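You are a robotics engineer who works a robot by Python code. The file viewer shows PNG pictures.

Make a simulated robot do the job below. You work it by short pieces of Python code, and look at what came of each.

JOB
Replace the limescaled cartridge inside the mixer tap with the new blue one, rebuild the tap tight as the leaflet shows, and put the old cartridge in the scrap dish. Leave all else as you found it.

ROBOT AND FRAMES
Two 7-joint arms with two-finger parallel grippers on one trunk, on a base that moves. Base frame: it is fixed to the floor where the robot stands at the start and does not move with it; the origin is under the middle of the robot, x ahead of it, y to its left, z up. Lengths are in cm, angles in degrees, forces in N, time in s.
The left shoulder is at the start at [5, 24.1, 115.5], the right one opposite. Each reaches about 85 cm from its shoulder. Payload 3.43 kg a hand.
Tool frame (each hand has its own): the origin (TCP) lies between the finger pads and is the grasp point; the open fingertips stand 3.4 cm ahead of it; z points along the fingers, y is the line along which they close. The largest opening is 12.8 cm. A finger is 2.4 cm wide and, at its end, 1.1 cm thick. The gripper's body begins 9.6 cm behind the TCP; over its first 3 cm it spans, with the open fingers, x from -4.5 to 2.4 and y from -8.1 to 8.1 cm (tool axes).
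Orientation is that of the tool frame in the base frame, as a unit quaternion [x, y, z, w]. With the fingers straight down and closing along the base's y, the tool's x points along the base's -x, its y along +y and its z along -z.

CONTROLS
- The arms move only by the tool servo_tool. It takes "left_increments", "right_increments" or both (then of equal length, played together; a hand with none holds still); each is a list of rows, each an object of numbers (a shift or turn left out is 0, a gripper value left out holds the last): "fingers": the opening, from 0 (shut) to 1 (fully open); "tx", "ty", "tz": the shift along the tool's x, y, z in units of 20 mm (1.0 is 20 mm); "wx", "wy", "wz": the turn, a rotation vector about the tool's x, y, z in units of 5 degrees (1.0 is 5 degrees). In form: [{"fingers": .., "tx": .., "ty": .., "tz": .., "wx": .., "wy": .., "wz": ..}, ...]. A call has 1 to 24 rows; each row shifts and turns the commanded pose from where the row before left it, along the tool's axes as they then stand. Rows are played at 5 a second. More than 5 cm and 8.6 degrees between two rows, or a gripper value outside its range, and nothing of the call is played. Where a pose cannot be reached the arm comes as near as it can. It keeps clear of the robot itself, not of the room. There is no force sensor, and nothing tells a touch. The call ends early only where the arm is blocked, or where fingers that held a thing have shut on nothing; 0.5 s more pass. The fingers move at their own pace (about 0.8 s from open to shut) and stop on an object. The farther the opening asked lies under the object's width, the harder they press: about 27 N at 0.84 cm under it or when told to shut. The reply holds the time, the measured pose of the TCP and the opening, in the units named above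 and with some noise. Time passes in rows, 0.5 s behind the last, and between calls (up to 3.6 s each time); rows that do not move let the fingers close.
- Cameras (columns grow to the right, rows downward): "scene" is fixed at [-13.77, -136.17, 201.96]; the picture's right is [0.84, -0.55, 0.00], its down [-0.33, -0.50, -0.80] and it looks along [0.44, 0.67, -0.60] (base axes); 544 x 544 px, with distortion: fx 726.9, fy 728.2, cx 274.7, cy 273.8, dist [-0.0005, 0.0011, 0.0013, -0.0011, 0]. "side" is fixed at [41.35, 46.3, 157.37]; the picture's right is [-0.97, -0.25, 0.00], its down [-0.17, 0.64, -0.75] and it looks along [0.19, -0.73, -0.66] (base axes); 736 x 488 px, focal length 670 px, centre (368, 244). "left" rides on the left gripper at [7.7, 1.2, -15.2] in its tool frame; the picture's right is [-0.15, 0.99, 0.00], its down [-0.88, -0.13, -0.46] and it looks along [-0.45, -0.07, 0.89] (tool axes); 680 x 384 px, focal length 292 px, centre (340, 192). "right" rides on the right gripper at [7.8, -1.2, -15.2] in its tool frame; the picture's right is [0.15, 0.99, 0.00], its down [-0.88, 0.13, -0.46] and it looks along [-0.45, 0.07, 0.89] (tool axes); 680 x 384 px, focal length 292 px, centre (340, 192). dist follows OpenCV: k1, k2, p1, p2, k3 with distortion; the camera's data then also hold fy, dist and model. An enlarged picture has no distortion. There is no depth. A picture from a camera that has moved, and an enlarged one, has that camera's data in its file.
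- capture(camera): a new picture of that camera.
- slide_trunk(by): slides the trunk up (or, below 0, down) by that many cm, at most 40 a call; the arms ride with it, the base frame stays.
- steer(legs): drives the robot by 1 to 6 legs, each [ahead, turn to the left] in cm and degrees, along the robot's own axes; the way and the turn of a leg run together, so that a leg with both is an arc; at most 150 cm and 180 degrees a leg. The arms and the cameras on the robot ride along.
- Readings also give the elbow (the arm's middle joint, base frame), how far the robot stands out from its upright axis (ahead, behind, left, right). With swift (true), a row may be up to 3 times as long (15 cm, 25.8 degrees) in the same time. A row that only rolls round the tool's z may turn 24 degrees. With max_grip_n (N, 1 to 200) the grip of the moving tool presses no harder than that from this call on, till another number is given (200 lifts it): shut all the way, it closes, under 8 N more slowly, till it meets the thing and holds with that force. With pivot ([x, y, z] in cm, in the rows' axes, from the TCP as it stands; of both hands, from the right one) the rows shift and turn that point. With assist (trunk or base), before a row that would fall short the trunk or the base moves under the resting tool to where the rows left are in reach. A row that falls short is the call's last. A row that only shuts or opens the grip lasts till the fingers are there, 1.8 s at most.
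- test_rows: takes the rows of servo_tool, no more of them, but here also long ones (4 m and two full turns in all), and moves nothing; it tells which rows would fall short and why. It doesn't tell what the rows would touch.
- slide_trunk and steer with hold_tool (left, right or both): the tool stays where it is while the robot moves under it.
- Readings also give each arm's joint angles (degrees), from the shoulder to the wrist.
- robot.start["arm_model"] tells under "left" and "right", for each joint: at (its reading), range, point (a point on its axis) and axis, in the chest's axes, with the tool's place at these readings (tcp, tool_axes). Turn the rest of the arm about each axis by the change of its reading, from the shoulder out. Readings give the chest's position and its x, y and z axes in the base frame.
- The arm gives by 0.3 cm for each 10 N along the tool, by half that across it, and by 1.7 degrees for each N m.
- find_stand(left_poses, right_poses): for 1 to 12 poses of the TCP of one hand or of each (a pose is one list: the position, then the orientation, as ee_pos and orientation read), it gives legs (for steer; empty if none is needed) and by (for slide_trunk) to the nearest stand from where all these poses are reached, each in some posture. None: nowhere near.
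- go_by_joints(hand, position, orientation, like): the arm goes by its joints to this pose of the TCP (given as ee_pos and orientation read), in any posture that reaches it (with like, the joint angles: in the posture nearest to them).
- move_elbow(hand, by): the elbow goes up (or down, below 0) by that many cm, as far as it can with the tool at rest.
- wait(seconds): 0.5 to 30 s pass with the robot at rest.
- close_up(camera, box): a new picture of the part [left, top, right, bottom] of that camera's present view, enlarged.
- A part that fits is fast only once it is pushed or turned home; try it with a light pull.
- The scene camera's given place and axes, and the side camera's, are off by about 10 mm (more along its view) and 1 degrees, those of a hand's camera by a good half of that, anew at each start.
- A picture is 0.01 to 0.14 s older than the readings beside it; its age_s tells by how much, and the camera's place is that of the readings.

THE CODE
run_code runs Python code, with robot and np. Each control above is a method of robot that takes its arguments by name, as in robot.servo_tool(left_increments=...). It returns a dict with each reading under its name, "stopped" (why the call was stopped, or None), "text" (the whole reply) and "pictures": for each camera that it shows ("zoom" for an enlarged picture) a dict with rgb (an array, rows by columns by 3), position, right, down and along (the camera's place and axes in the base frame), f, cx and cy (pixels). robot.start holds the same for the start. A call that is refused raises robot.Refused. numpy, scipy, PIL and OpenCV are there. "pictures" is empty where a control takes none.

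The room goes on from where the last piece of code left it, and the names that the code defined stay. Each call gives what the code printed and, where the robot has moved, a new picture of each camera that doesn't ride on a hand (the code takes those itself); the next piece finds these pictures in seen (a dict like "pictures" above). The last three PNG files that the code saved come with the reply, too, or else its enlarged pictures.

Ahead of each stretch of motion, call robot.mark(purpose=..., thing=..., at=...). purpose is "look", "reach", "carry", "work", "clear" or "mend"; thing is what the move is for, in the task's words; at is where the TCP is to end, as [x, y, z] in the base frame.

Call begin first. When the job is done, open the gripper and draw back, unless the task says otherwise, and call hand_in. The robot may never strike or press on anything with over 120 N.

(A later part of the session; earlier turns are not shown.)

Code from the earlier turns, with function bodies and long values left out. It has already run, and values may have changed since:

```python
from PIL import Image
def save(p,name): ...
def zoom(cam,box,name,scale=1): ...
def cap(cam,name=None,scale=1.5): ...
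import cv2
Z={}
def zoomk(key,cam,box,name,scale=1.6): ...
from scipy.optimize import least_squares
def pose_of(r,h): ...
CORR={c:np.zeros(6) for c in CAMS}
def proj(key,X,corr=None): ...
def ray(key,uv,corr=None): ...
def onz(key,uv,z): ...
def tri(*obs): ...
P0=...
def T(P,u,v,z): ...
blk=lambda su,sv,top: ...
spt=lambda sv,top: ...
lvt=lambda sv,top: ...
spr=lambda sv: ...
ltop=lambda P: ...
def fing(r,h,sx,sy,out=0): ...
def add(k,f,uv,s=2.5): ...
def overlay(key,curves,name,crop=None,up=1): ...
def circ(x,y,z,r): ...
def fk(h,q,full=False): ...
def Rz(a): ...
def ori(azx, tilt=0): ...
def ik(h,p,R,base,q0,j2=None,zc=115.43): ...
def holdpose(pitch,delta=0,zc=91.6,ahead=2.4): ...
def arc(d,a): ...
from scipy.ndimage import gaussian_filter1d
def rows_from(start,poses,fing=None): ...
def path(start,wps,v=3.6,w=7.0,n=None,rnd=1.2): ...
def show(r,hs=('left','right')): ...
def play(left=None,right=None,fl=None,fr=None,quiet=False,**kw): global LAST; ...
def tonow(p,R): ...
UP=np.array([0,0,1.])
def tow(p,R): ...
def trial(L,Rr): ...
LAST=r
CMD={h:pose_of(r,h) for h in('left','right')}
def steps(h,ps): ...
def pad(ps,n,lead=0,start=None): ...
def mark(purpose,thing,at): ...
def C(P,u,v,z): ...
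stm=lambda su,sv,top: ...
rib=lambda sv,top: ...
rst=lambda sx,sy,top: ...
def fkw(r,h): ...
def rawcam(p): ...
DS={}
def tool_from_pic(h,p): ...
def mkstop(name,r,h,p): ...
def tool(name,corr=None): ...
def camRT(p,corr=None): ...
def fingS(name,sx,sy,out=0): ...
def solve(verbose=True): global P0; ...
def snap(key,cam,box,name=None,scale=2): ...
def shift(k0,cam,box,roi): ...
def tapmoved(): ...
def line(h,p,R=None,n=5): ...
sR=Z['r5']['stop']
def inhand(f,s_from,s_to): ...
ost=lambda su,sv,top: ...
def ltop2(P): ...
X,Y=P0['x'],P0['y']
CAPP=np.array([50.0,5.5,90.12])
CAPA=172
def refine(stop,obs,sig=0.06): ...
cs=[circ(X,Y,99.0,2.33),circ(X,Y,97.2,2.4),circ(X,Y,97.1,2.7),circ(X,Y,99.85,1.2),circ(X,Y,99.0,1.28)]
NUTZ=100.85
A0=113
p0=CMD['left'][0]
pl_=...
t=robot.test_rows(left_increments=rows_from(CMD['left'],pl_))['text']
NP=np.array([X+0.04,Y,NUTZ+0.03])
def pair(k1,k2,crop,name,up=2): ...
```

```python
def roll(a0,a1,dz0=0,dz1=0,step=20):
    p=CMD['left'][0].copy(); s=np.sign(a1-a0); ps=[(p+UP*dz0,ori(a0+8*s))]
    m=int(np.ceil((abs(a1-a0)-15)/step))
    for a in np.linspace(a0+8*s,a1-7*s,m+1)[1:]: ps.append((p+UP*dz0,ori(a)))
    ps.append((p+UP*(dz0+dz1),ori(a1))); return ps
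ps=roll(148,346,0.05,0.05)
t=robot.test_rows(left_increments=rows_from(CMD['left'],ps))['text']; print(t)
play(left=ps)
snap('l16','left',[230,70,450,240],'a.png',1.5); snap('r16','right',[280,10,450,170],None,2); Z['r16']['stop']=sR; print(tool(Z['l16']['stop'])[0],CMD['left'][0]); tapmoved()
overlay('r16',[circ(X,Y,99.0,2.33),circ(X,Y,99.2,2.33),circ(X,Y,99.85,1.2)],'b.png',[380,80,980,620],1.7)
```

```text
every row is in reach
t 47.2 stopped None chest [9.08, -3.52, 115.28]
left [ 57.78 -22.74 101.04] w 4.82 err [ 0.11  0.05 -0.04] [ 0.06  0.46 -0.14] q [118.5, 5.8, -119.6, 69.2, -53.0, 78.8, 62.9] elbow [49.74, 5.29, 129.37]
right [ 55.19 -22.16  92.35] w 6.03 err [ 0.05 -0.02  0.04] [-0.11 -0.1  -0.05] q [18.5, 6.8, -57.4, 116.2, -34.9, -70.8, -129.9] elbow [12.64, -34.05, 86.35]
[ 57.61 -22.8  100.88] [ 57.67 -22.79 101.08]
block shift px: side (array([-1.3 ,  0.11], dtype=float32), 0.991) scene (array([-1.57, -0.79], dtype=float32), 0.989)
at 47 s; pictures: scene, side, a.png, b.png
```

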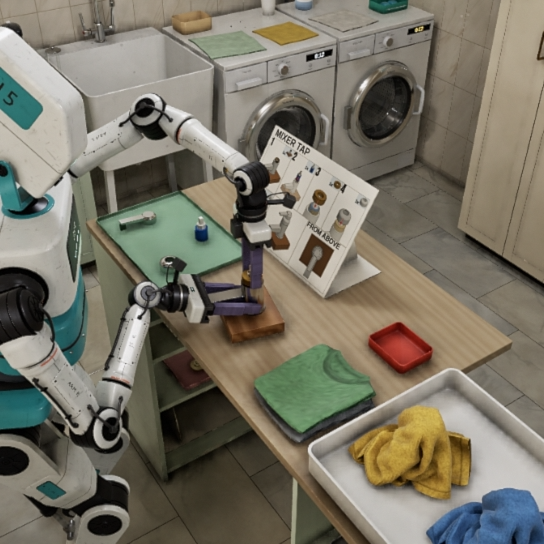

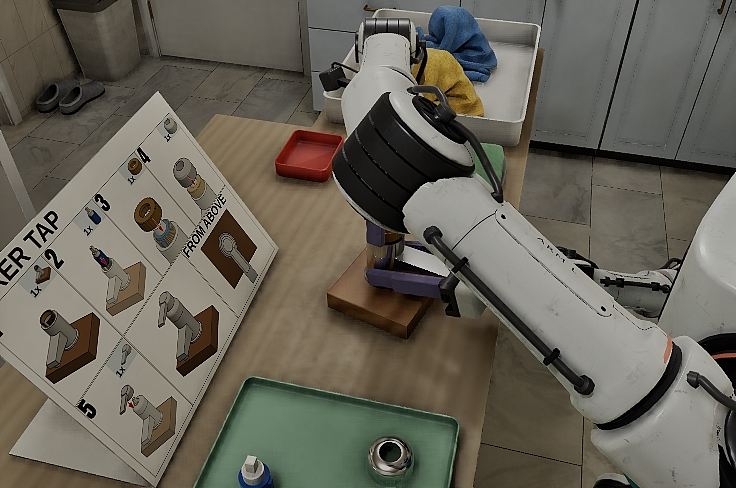

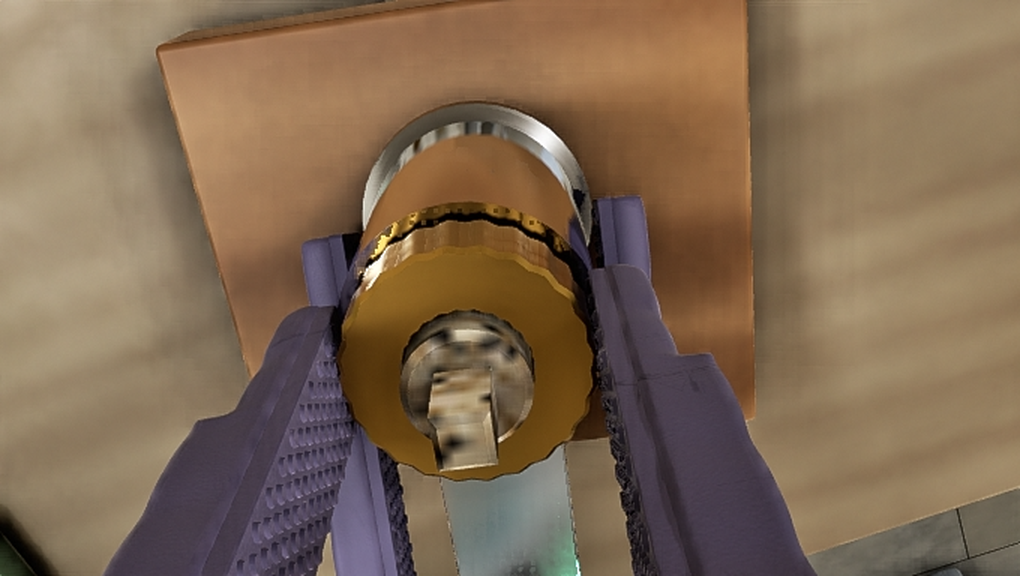

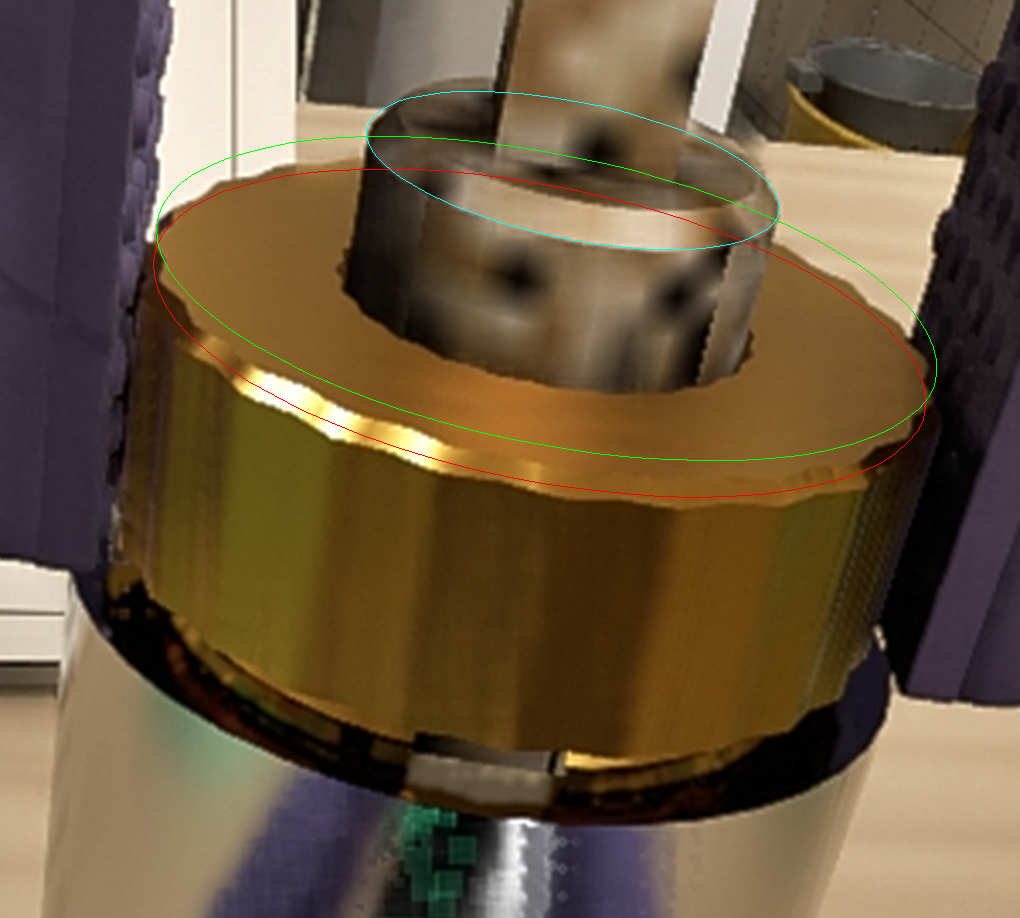

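```python
def nut_rise(k):
    """height of the nut over its tight place, from the right camera (nut's front edge against the cartridge's stem)"""
    g=lambda q:cv2.cvtColor(np.asarray(Z[q]['rgb']).astype('uint8'),cv2.COLOR_RGB2HSV).astype('float32')
    out=[]
    for q in('r11',k):
        s=g(q)[:,:,1]; prof=s[135:185,340:375].mean(1); d=np.gradient(gaussian_filter1d(prof,1)); i=d.argmax(); out.append(135+i)
    return out
ps=roll(346,443,0.05,0.05)
t=robot.test_rows(left_increments=rows_from(CMD['left'],ps))['text']; print(t)
if t.startswith('every'):
    play(left=ps); TURN=330
    snap('l17','left',[230,70,450,240],'a.png',1.5); snap('r17','right',[280,10,450,170],None,2); Z['r17']['stop']=sR; print(tool(Z['l17']['stop'])[0],CMD['left'][0]); tapmoved()
    overlay('r17',[circ(X,Y,99.0,2.33),circ(X,Y,99.2,2.33),circ(X,Y,99.85,1.2)],'b.png',[380,80,980,620],1.7)
```

```text
every row is in reach
t 48.9 stopped None chest [9.15, -3.62, 115.38]
left [ 57.79 -22.78 101.07] w 4.79 err [ 0.12  0.01 -0.11] [0.   0.   0.19] q [125.2, 1.2, -132.0, 69.8, -40.1, 72.2, 154.5] elbow [47.27, 4.31, 132.47]
right [ 55.18 -22.16  92.32] w 6.03 err [ 0.04 -0.02  0.01] [-0.08 -0.11  0.11] q [18.4, 7.0, -57.5, 116.2, -35.1, -70.6, -129.8] elbow [12.28, -34.03, 86.11]
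[ 57.64 -22.84 100.98] [ 57.67 -22.79 101.18]
block shift px: side (array([-0.71,  0.99], dtype=float32), 0.988) scene (array([-1.04, -0.51], dtype=float32), 0.98)
at 49 s; pictures: scene, side, a.png, b.png
```

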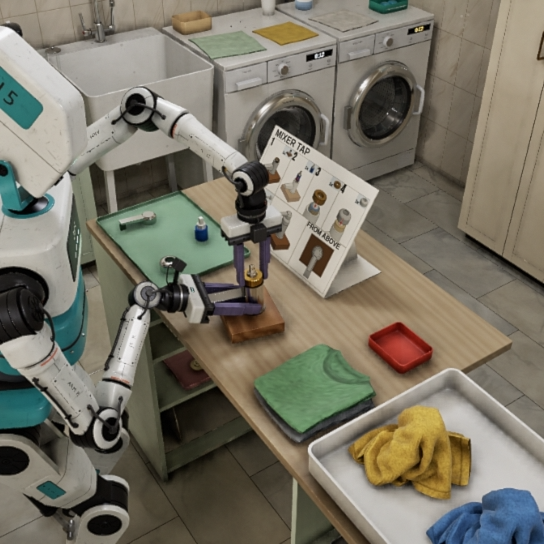

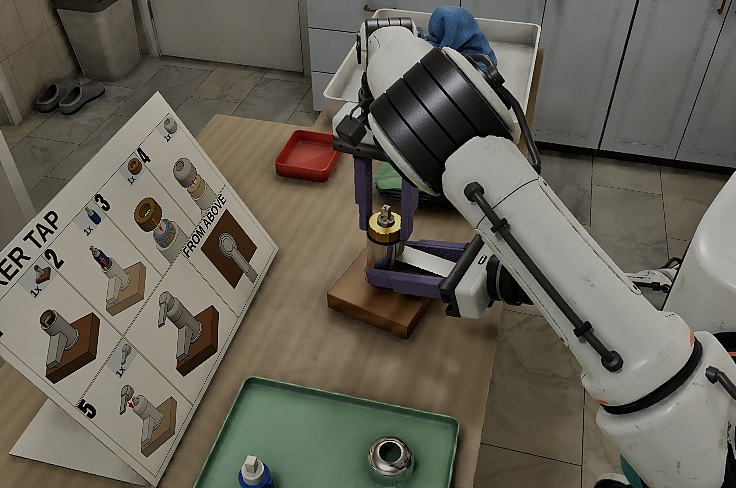

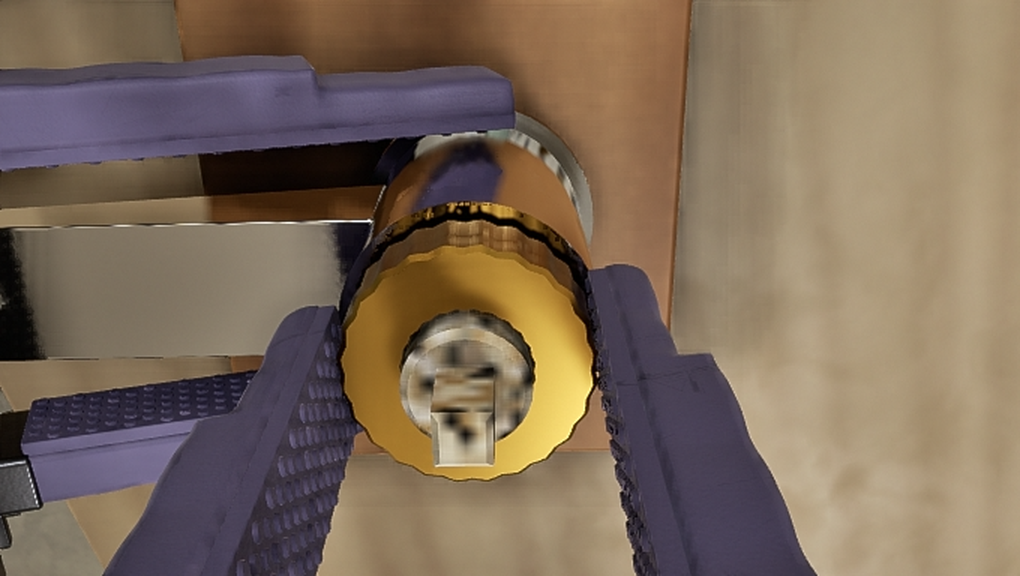

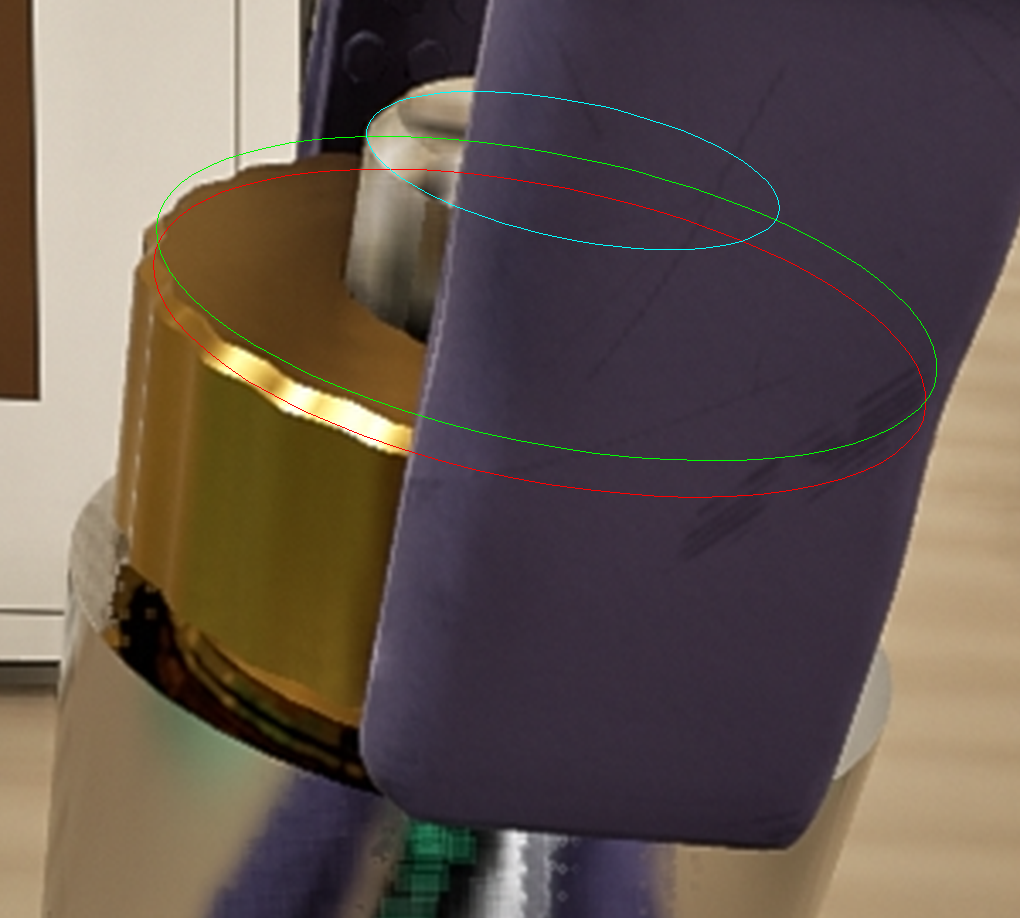

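```python
ps=[CMD['left']]+roll(443,116,-0.08,-0.06,step=23.5)
t=robot.test_rows(left_increments=rows_from(CMD['left'],ps))['text']; print(len(ps),t)
if t.startswith('every'):
    ps+=[ps[-1]]
    play(left=ps,fl=[6.2]*(len(ps)-1)+[0])
    snap('l18','left',[230,70,450,240]); print(tool(Z['l18']['stop'])[0],CMD['left'][0])
    if not LAST['stopped']:
        play(left=roll(116,346,0.2,0.1)); TURN+=230
        snap('l19','left',[230,70,450,240],'a.png',1.5); snap('r19','right',[280,10,450,170],None,2); Z['r19']['stop']=sR; print(tool(Z['l19']['stop'])[0],CMD['left'][0]); tapmoved()
        overlay('r19',[circ(X,Y,99.0,2.33),circ(X,Y,99.2,2.33),circ(X,Y,99.85,1.2),circ(X,Y,99.4,2.33)],'b.png',[380,80,980,620],1.7)
```

```text
17 every row is in reach
t 54.3 stopped None chest [9.11, -3.65, 115.34]
left [ 57.67 -22.71 101.01] w 4.81 err [ 0.    0.08 -0.03] [ 0.16  0.04 -0.42] q [104.4, 10.5, -95.5, 69.8, -75.7, 92.5, -160.4] elbow [52.58, 6.66, 122.78]
right [ 55.18 -22.16  92.32] w 6.03 err [ 0.04 -0.02  0.01] [-0.11 -0.1  -0.05] q [18.5, 6.9, -57.5, 116.2, -35.0, -70.6, -129.9] elbow [12.28, -34.03, 86.11]
[ 57.56 -22.75 100.97] [ 57.67 -22.79 101.04]
t 57.3 stopped None chest [9.3, -3.55, 115.41]
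left [ 57.71 -22.65 101.13] w 4.81 err [ 0.04  0.14 -0.21] [ 0.01  0.11 -0.01] q [117.1, 7.0, -116.5, 69.7, -56.3, 80.2, 64.4] elbow [50.03, 6.12, 128.72]
right [ 55.18 -22.16  92.32] w 6.03 err [ 0.04 -0.02  0.01] [-0.08 -0.11  0.11] q [18.5, 7.0, -57.4, 116.3, -35.0, -70.7, -129.9] elbow [12.28, -34.03, 86.11]
[ 57.69 -22.73 101.11] [ 57.67 -22.79 101.34]
block shift px: side (array([-0.61,  0.98], dtype=float32), 0.993) scene (array([-0.98, -0.45], dtype=float32), 0.983)
at 57 s; pictures: scene, side, a.png, b.png
```

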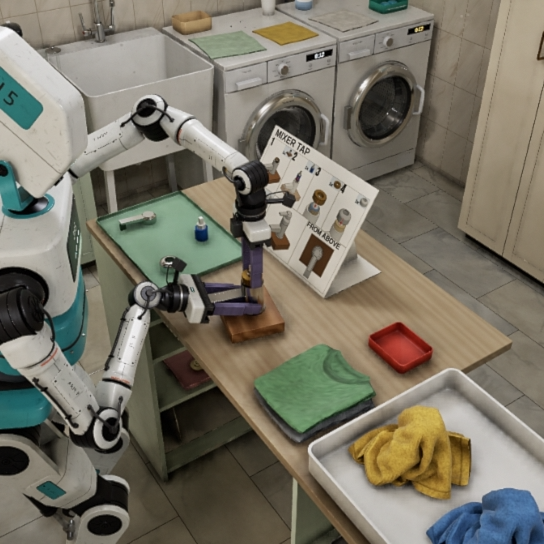

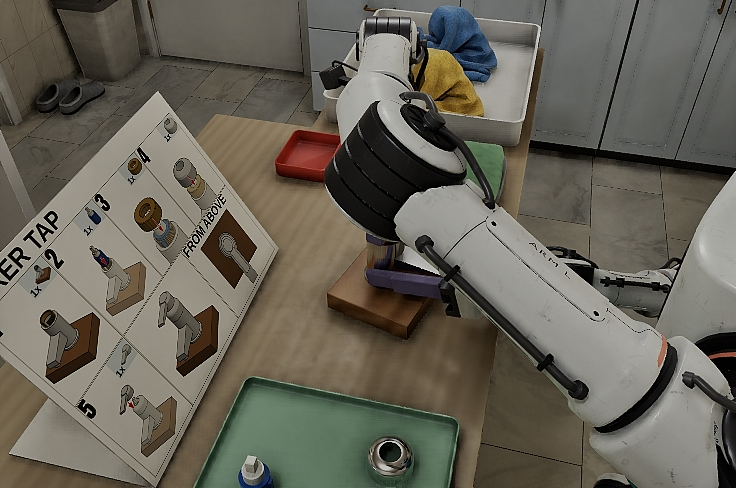

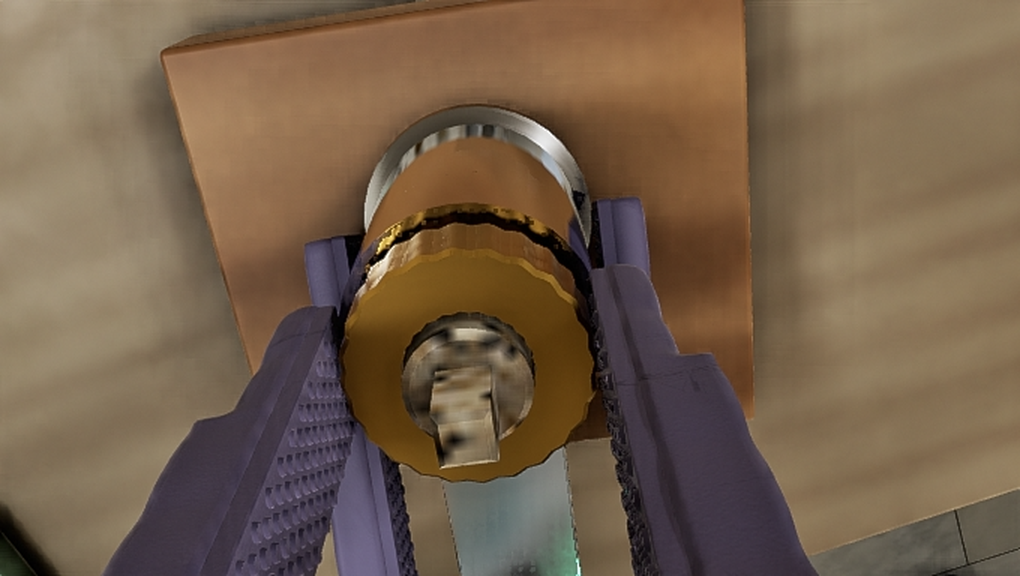

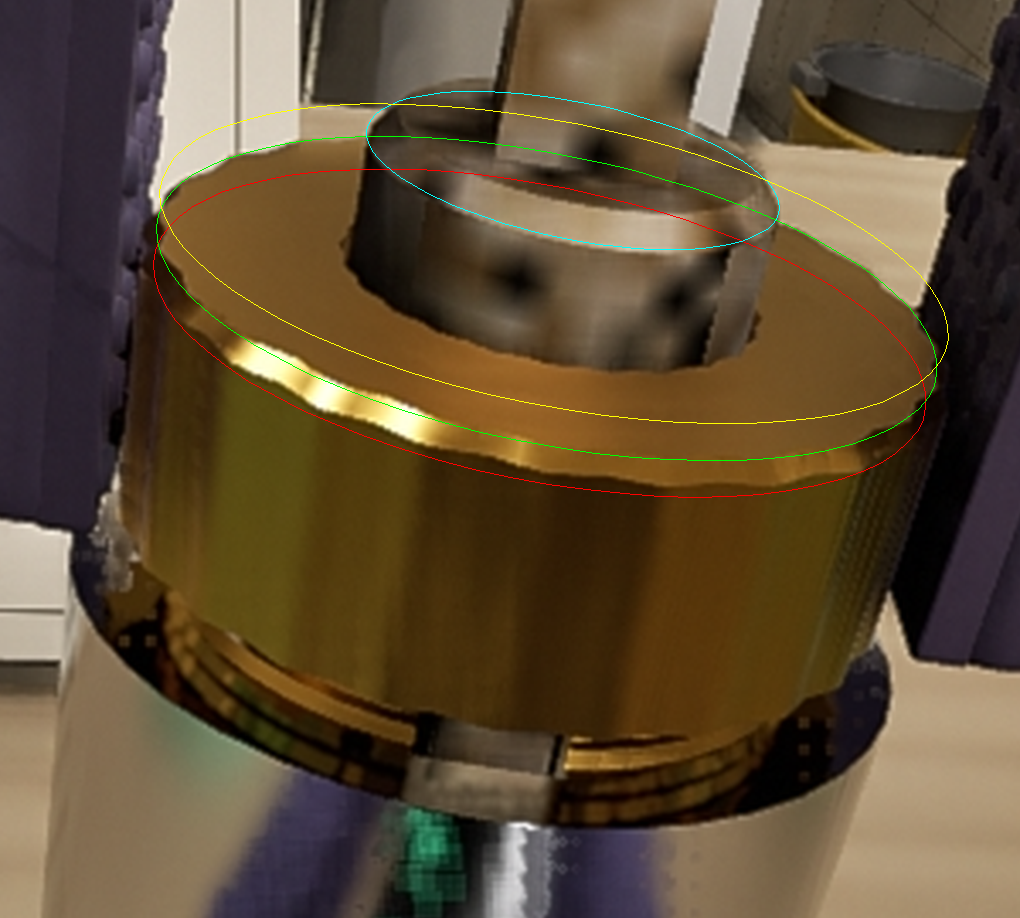

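```python
play(left=roll(346,448,0.03,0.03)); TURN+=102
snap('l20','left',[230,70,450,240]); snap('r20','right',[280,10,450,170],None,2); Z['r20']['stop']=sR; print(TURN,tool(Z['l20']['stop'])[0],CMD['left'][0]); tapmoved()
overlay('r20',[circ(X,Y,99.0+0.15*TURN/360,2.33),circ(X,Y,99.85,1.2)],'b.png',[380,80,980,620],1.7)
```

```text
t 59.0 stopped None chest [9.28, -3.55, 115.38]
left [ 57.68 -22.62 101.18] w 4.81 err [ 0.01  0.17 -0.22] [-0.08  0.08  0.06] q [125.6, 1.3, -131.9, 69.9, -40.1, 72.4, 159.5] elbow [46.93, 4.32, 132.11]
right [ 55.18 -22.16  92.32] w 6.03 err [ 0.04 -0.02  0.01] [-0.08 -0.11  0.11] q [18.5, 6.9, -57.4, 116.3, -34.9, -70.7, -130.0] elbow [12.28, -34.03, 86.11]
662 [ 57.66 -22.7  101.18] [ 57.67 -22.79 101.4 ]
block shift px: side (array([-0.73,  0.97], dtype=float32), 0.988) scene (array([-1.  , -0.49], dtype=float32), 0.98)
at 59 s; pictures: scene, side, b.png
```

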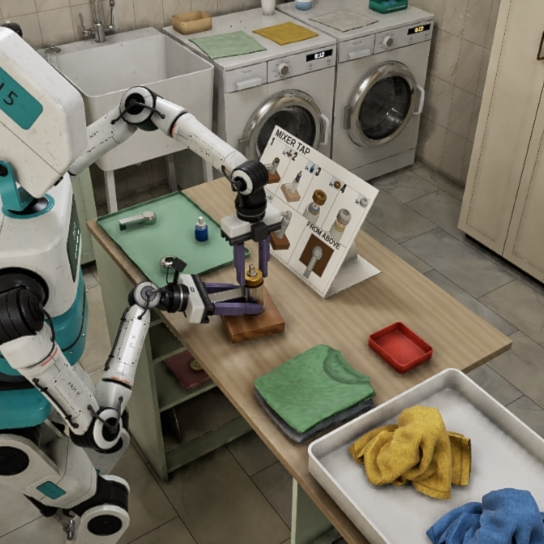

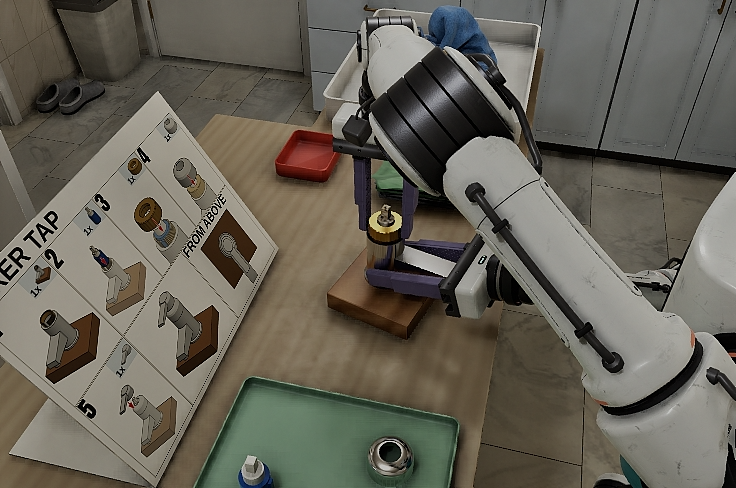

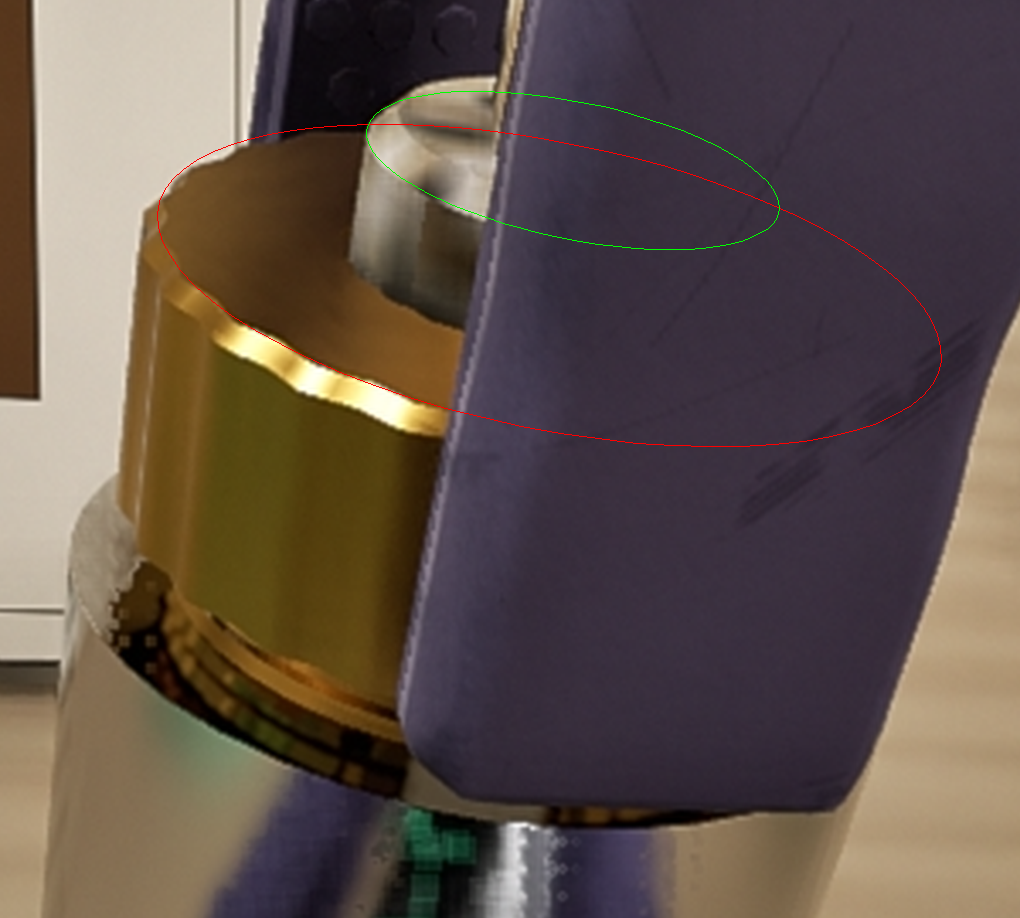

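```python
ps=[CMD['left']]+roll(448,114,-0.15,-0.07,step=23.5); ps+=[ps[-1]]
play(left=ps,fl=[6.2]*(len(ps)-1)+[0])
snap('l21','left',[230,70,450,240]); print(tool(Z['l21']['stop'])[0],CMD['left'][0])
if not LAST['stopped']:
    play(left=roll(114,194,0.22,0.06)); TURN+=80
    snap('l22','left',[230,70,450,240],'a.png',1.5); snap('r22','right',[280,10,450,170],None,2); Z['r22']['stop']=sR; print(TURN,tool(Z['l22']['stop'])[0],CMD['left'][0]); tapmoved()
    overlay('r22',[circ(X,Y,99.0+0.15*TURN/360,2.33),circ(X,Y,99.85,1.2)],'b.png',[380,80,980,620],1.7)
```

```text
t 64.2 stopped None chest [9.17, -3.53, 115.34]
left [ 57.63 -22.66 101.24] w 4.75 err [-0.04  0.13  0.06] [ 0.28  0.23 -0.49] q [104.2, 10.2, -94.9, 69.2, -76.0, 93.0, -162.6] elbow [52.46, 6.57, 123.35]
right [ 55.18 -22.16  92.32] w 6.03 err [ 0.04 -0.02  0.01] [-0.11 -0.1  -0.05] q [18.5, 7.0, -57.4, 116.1, -35.0, -70.6, -129.8] elbow [12.47, -33.79, 86.39]
[ 57.61 -22.76 101.13] [ 57.67 -22.79 101.18]
t 65.8 stopped None chest [9.23, -3.54, 115.38]
left [ 57.63 -22.63 101.28] w 4.75 err [-0.04  0.16 -0.18] [-0.03  0.23 -0.11] q [107.8, 10.1, -100.5, 69.7, -70.9, 89.5, -83.2] elbow [51.93, 6.74, 124.37]
right [ 55.18 -22.16  92.32] w 6.03 err [ 0.04 -0.02  0.01] [-0.11 -0.1  -0.05] q [18.5, 6.9, -57.4, 116.3, -34.9, -70.8, -130.0] elbow [12.42, -33.95, 86.21]
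742 [ 57.64 -22.68 101.26] [ 57.67 -22.79 101.46]
block shift px: side (array([-0.71,  0.93], dtype=float32), 0.991) scene (array([-0.96, -0.44], dtype=float32), 0.983)
at 66 s; pictures: scene, side, a.png, b.png
```

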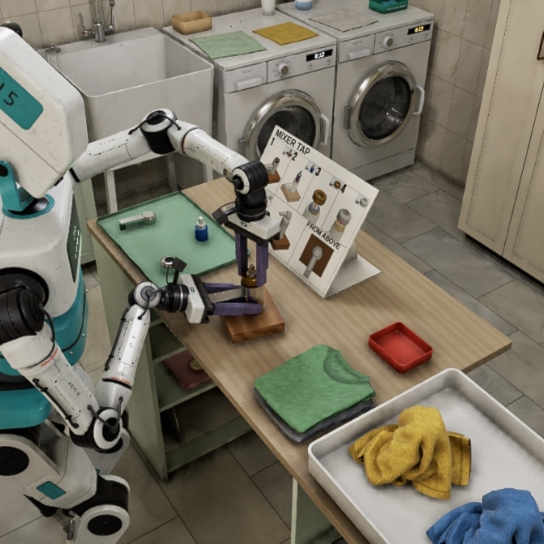

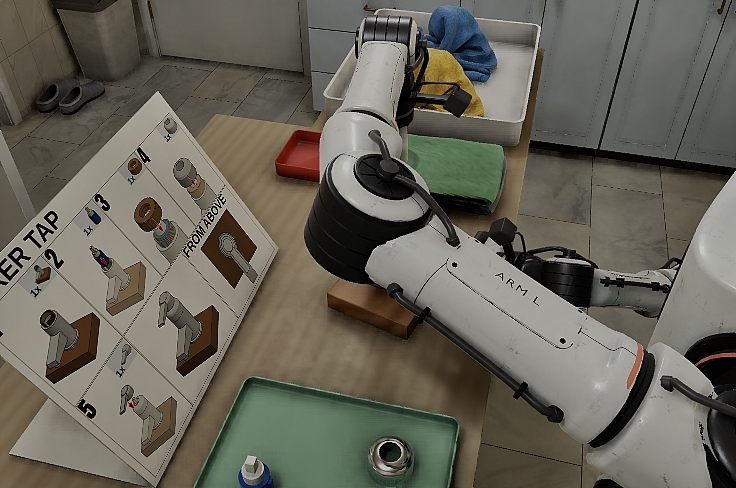

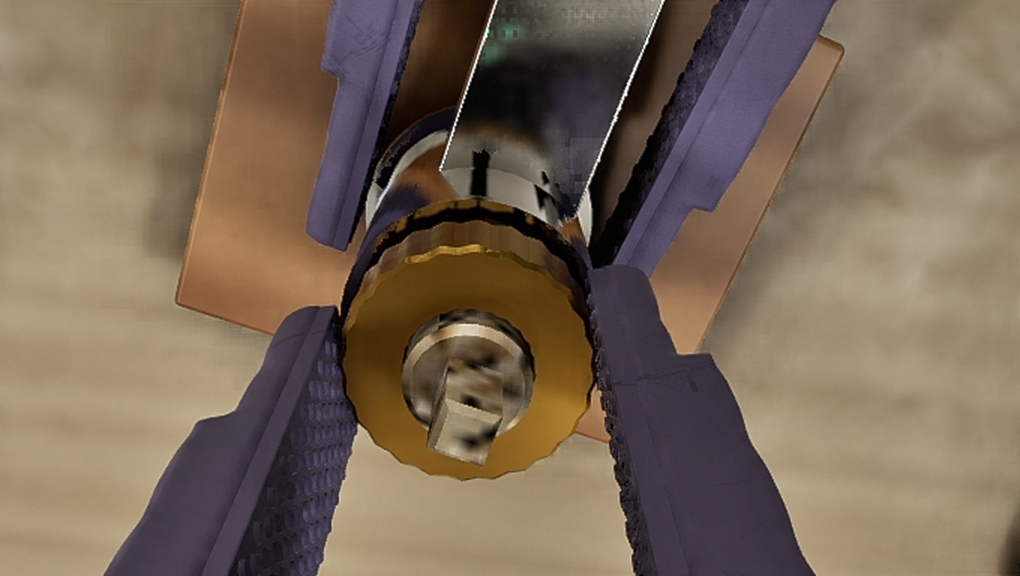

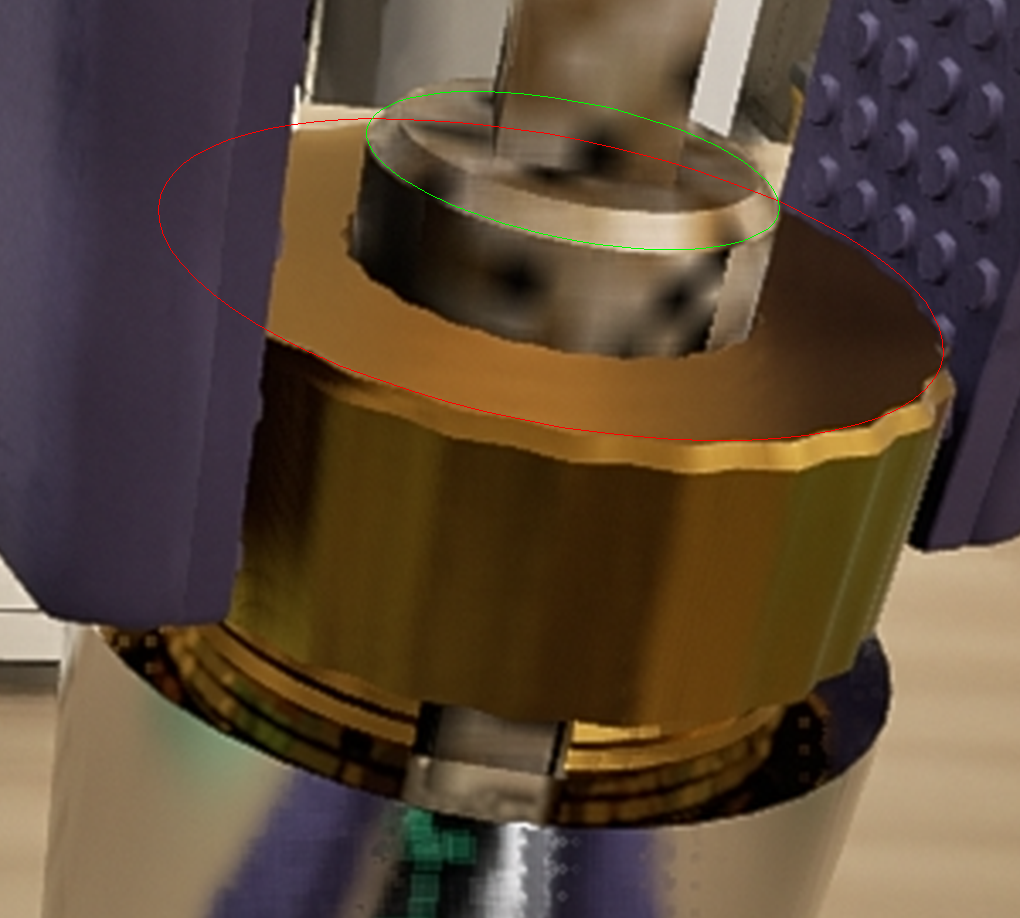

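```python
def nutlook(i):
    snap('l%d'%i,'left',[230,70,450,240]); snap('r%d'%i,'right',[280,10,450,170],None,2); Z['r%d'%i]['stop']=sR; print(TURN,tool(Z['l%d'%i]['stop'])[0],CMD['left'][0]); tapmoved()
    overlay('r%d'%i,[circ(X,Y,99.0+0.15*TURN/360,2.33),circ(X,Y,99.85,1.2)],'b.png',[380,80,980,620],1.4)
play(left=roll(194,366,0.05,0.05)); TURN+=172
nutlook(23)
```

```text
t 68.1 stopped None chest [9.23, -3.56, 115.35]
left [ 57.58 -22.81 101.24] w 4.75 err [-0.09 -0.02 -0.32] [ 0.    0.   -0.38] q [118.6, 6.4, -118.5, 69.9, -54.2, 79.3, 83.3] elbow [49.98, 6.09, 129.51]
right [ 55.18 -22.16  92.32] w 6.03 err [ 0.04 -0.02  0.01] [-0.11 -0.1  -0.05] q [18.5, 6.9, -57.4, 116.3, -34.9, -70.8, -130.1] elbow [12.44, -34.08, 86.32]
914 [ 57.59 -22.75 101.27] [ 57.67 -22.79 101.56]
block shift px: side (array([-0.76,  1.1 ], dtype=float32), 0.992) scene (array([-0.98, -0.42], dtype=float32), 0.984)
at 68 s; pictures: scene, side, b.png
```

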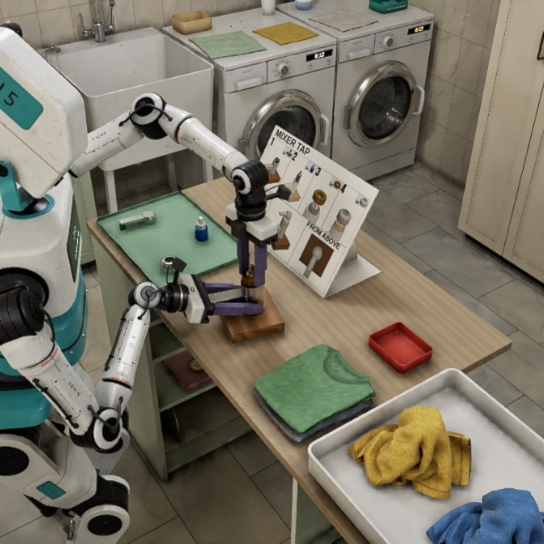

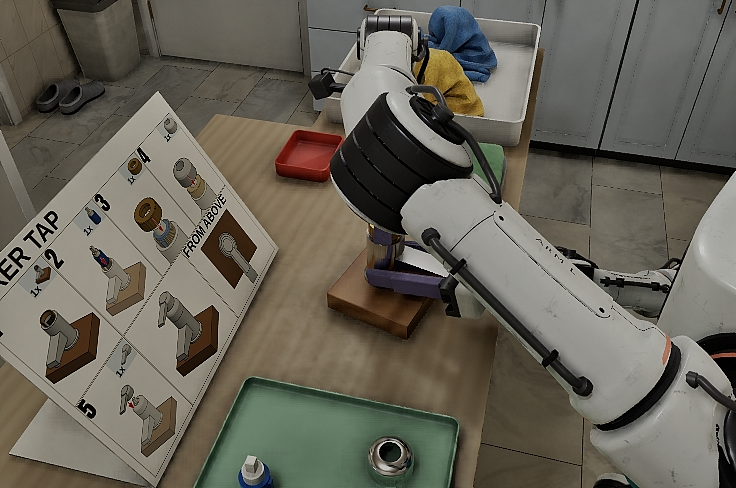

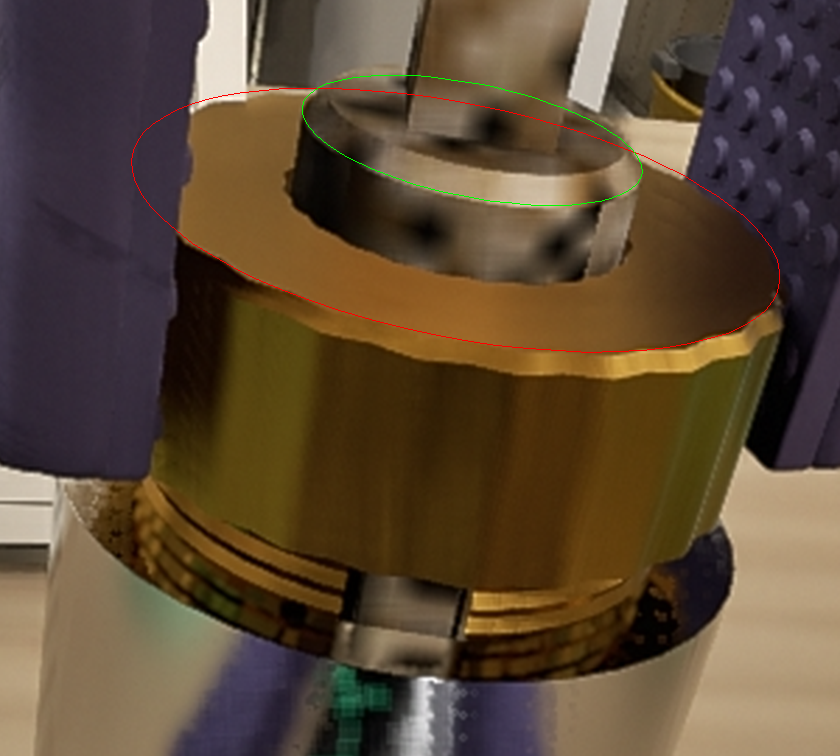

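```python
play(left=roll(366,449,0.02,0.02)); TURN+=83
nutlook(24)
```

```text
t 69.6 stopped None chest [9.24, -3.55, 115.42]
left [ 57.61 -22.82 101.28] w 4.76 err [-0.06 -0.03 -0.32] [ 0.08  0.08 -0.13] q [125.5, 1.3, -131.6, 69.5, -40.2, 73.0, 160.3] elbow [47.21, 4.17, 132.16]
right [ 55.19 -22.17  92.32] w 6.03 err [ 0.05 -0.03  0.01] [-0.17 -0.09  0.04] q [18.5, 7.0, -57.4, 116.3, -34.9, -70.6, -130.0] elbow [12.44, -34.25, 86.27]
997 [ 57.62 -22.79 101.36] [ 57.67 -22.79 101.6 ]
block shift px: side (array([-0.86,  1.08], dtype=float32), 0.988) scene (array([-0.56, -0.56], dtype=float32), 0.98)
at 70 s; pictures: scene, side, b.png
```

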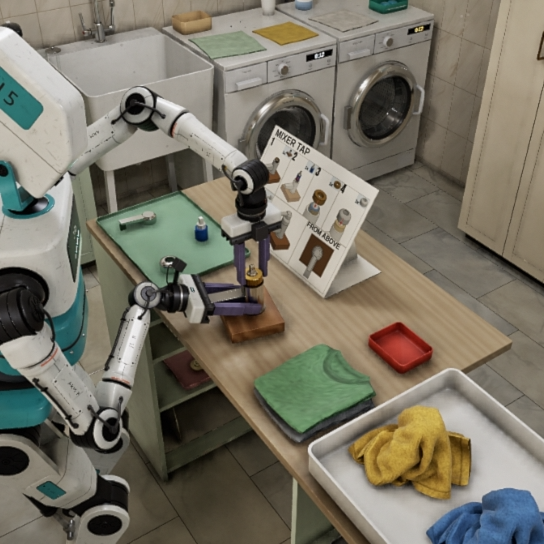

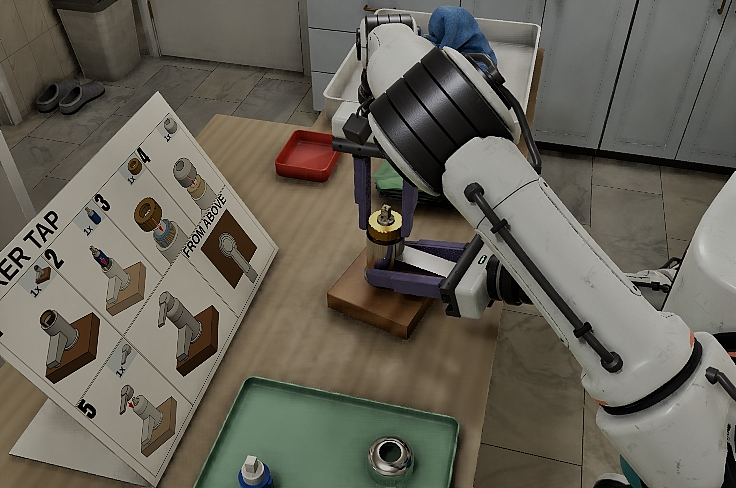

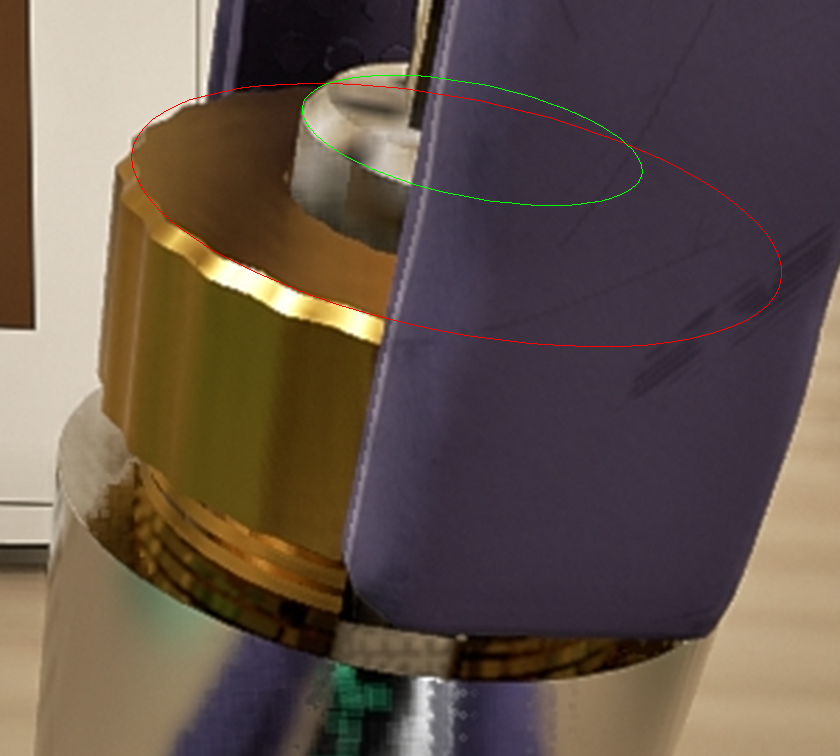

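```python
ps=[CMD['left']]+roll(449,114,-0.2,-0.08,step=23.5); ps+=[ps[-1]]
play(left=ps,fl=[6.2]*(len(ps)-1)+[0])
snap('l25','left',[230,70,450,240]); print(tool(Z['l25']['stop'])[0],CMD['left'][0])
if not LAST['stopped']:
    play(left=roll(114,222,0.24,0.08)); TURN+=108
    nutlook(26)
```

```text
t 75.0 stopped None chest [9.12, -3.36, 115.39]
left [ 57.65 -22.67 101.3 ] w 4.71 err [-0.02  0.12 -0.02] [ 0.03  0.25 -0.33] q [103.4, 10.4, -93.5, 69.3, -77.0, 93.8, -162.4] elbow [52.74, 6.57, 122.42]
right [ 55.19 -22.17  92.32] w 6.03 err [ 0.05 -0.03  0.01] [-0.17 -0.09  0.04] q [18.5, 7.0, -57.4, 116.2, -34.9, -70.5, -129.9] elbow [12.44, -34.25, 86.27]
[ 57.62 -22.67 101.24] [ 57.67 -22.79 101.32]
t 76.8 stopped None chest [9.12, -3.36, 115.39]
left [ 57.81 -22.65 101.58] w 4.71 err [ 0.14  0.14 -0.06] [0.36 0.02 0.09] q [109.3, 9.6, -102.5, 69.2, -69.1, 88.8, -55.7] elbow [51.77, 6.62, 125.38]
right [ 55.19 -22.17  92.32] w 6.03 err [ 0.05 -0.03  0.01] [-0.17 -0.09  0.04] q [18.5, 7.0, -57.4, 116.2, -34.9, -70.5, -129.9] elbow [12.44, -34.25, 86.27]
1105 [ 57.73 -22.61 101.61] [ 57.67 -22.79 101.64]
block shift px: side (array([-0.9 ,  0.95], dtype=float32), 0.992) scene (array([-0.56, -0.55], dtype=float32), 0.979)
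at 77 s; pictures: scene, side, b.png
```

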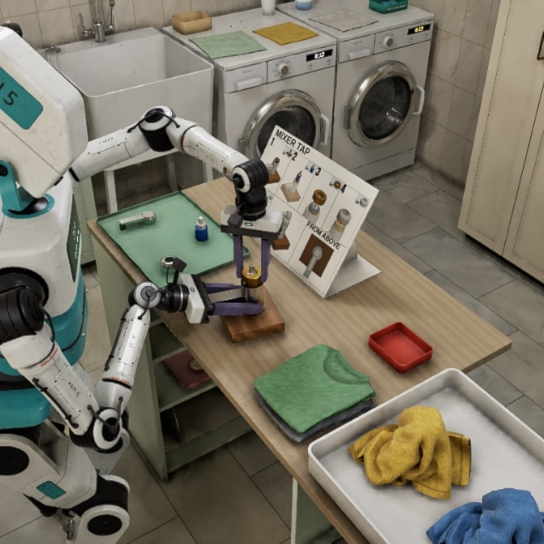

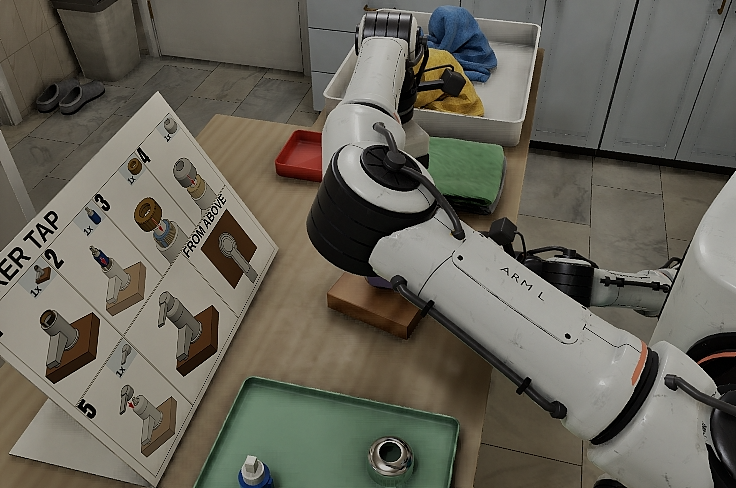

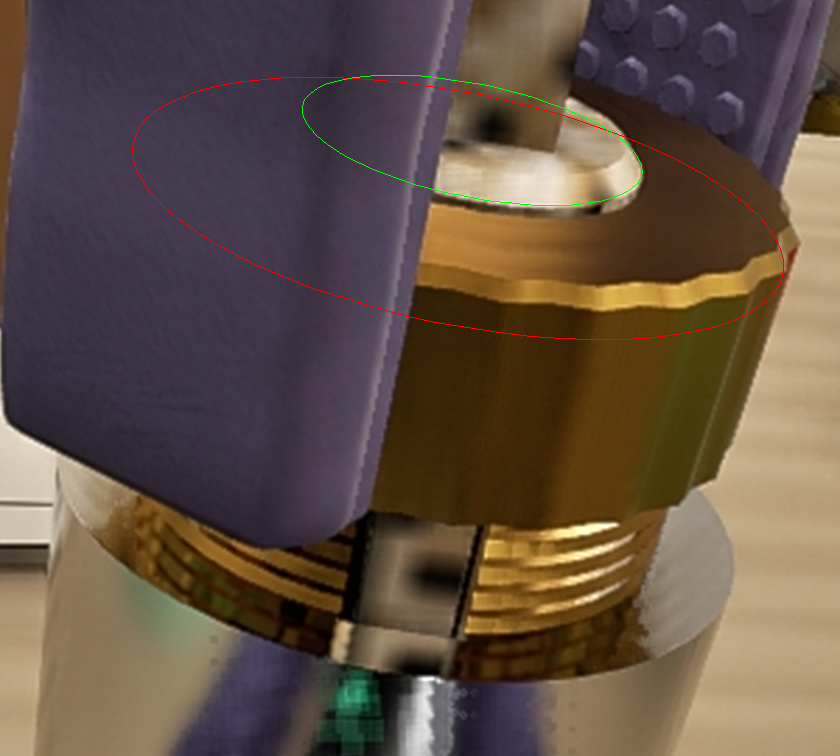

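```python
NUTP=np.array([59.8,4.2,89.98]); NUTA=195
mark('carry','brass nut',NUTP)
p0=CMD['left'][0]+[-0.06,-0.12,0]
up=line('left',(p0[0],p0[1],104.4),n=4)
pl_=up+path(up[-1],[((p0[0],p0[1],108.2),ori(222)),((58.8,-8,105),ori(207)),(NUTP+UP*6,ori(NUTA)),(NUTP+UP*0.8,ori(NUTA))],rnd=1.3)
pl_+=[(NUTP+UP*d,ori(NUTA)) for d in(.4,.15,0)]
print(len(pl_),steps('left',pl_))
play(left=pl_)
snap('l27','left',[230,70,450,240],'a.png',1.5); print(tool(Z['l27']['stop'])[0])
snap('r27','right',[280,10,450,170],'b.png',2); Z['r27']['stop']=sR
snap('c27','scene',[205,245,295,335],'c.png',2)
```

```text
21 (np.float64(3.511039465410209), np.float64(3.4435642956134918))
t 81.3 stopped None chest [9.12, -3.36, 115.35]
left [59.99  4.23 90.1 ] w 4.71 err [0.19 0.03 0.12] [0.1  0.13 0.06] q [102.8, 59.4, -109.0, 110.6, -86.7, 80.4, -90.2] elbow [50.2, 32.42, 118.46]
right [ 55.17 -22.17  92.32] w 6.03 err [ 0.03 -0.03  0.01] [-0.06 -0.11  0.27] q [18.5, 7.1, -57.4, 116.4, -34.7, -70.5, -130.0] elbow [12.23, -34.26, 86.37]
[59.94  4.27 90.06]
at 81 s; pictures: scene, side, a.png, b.png, c.png
```

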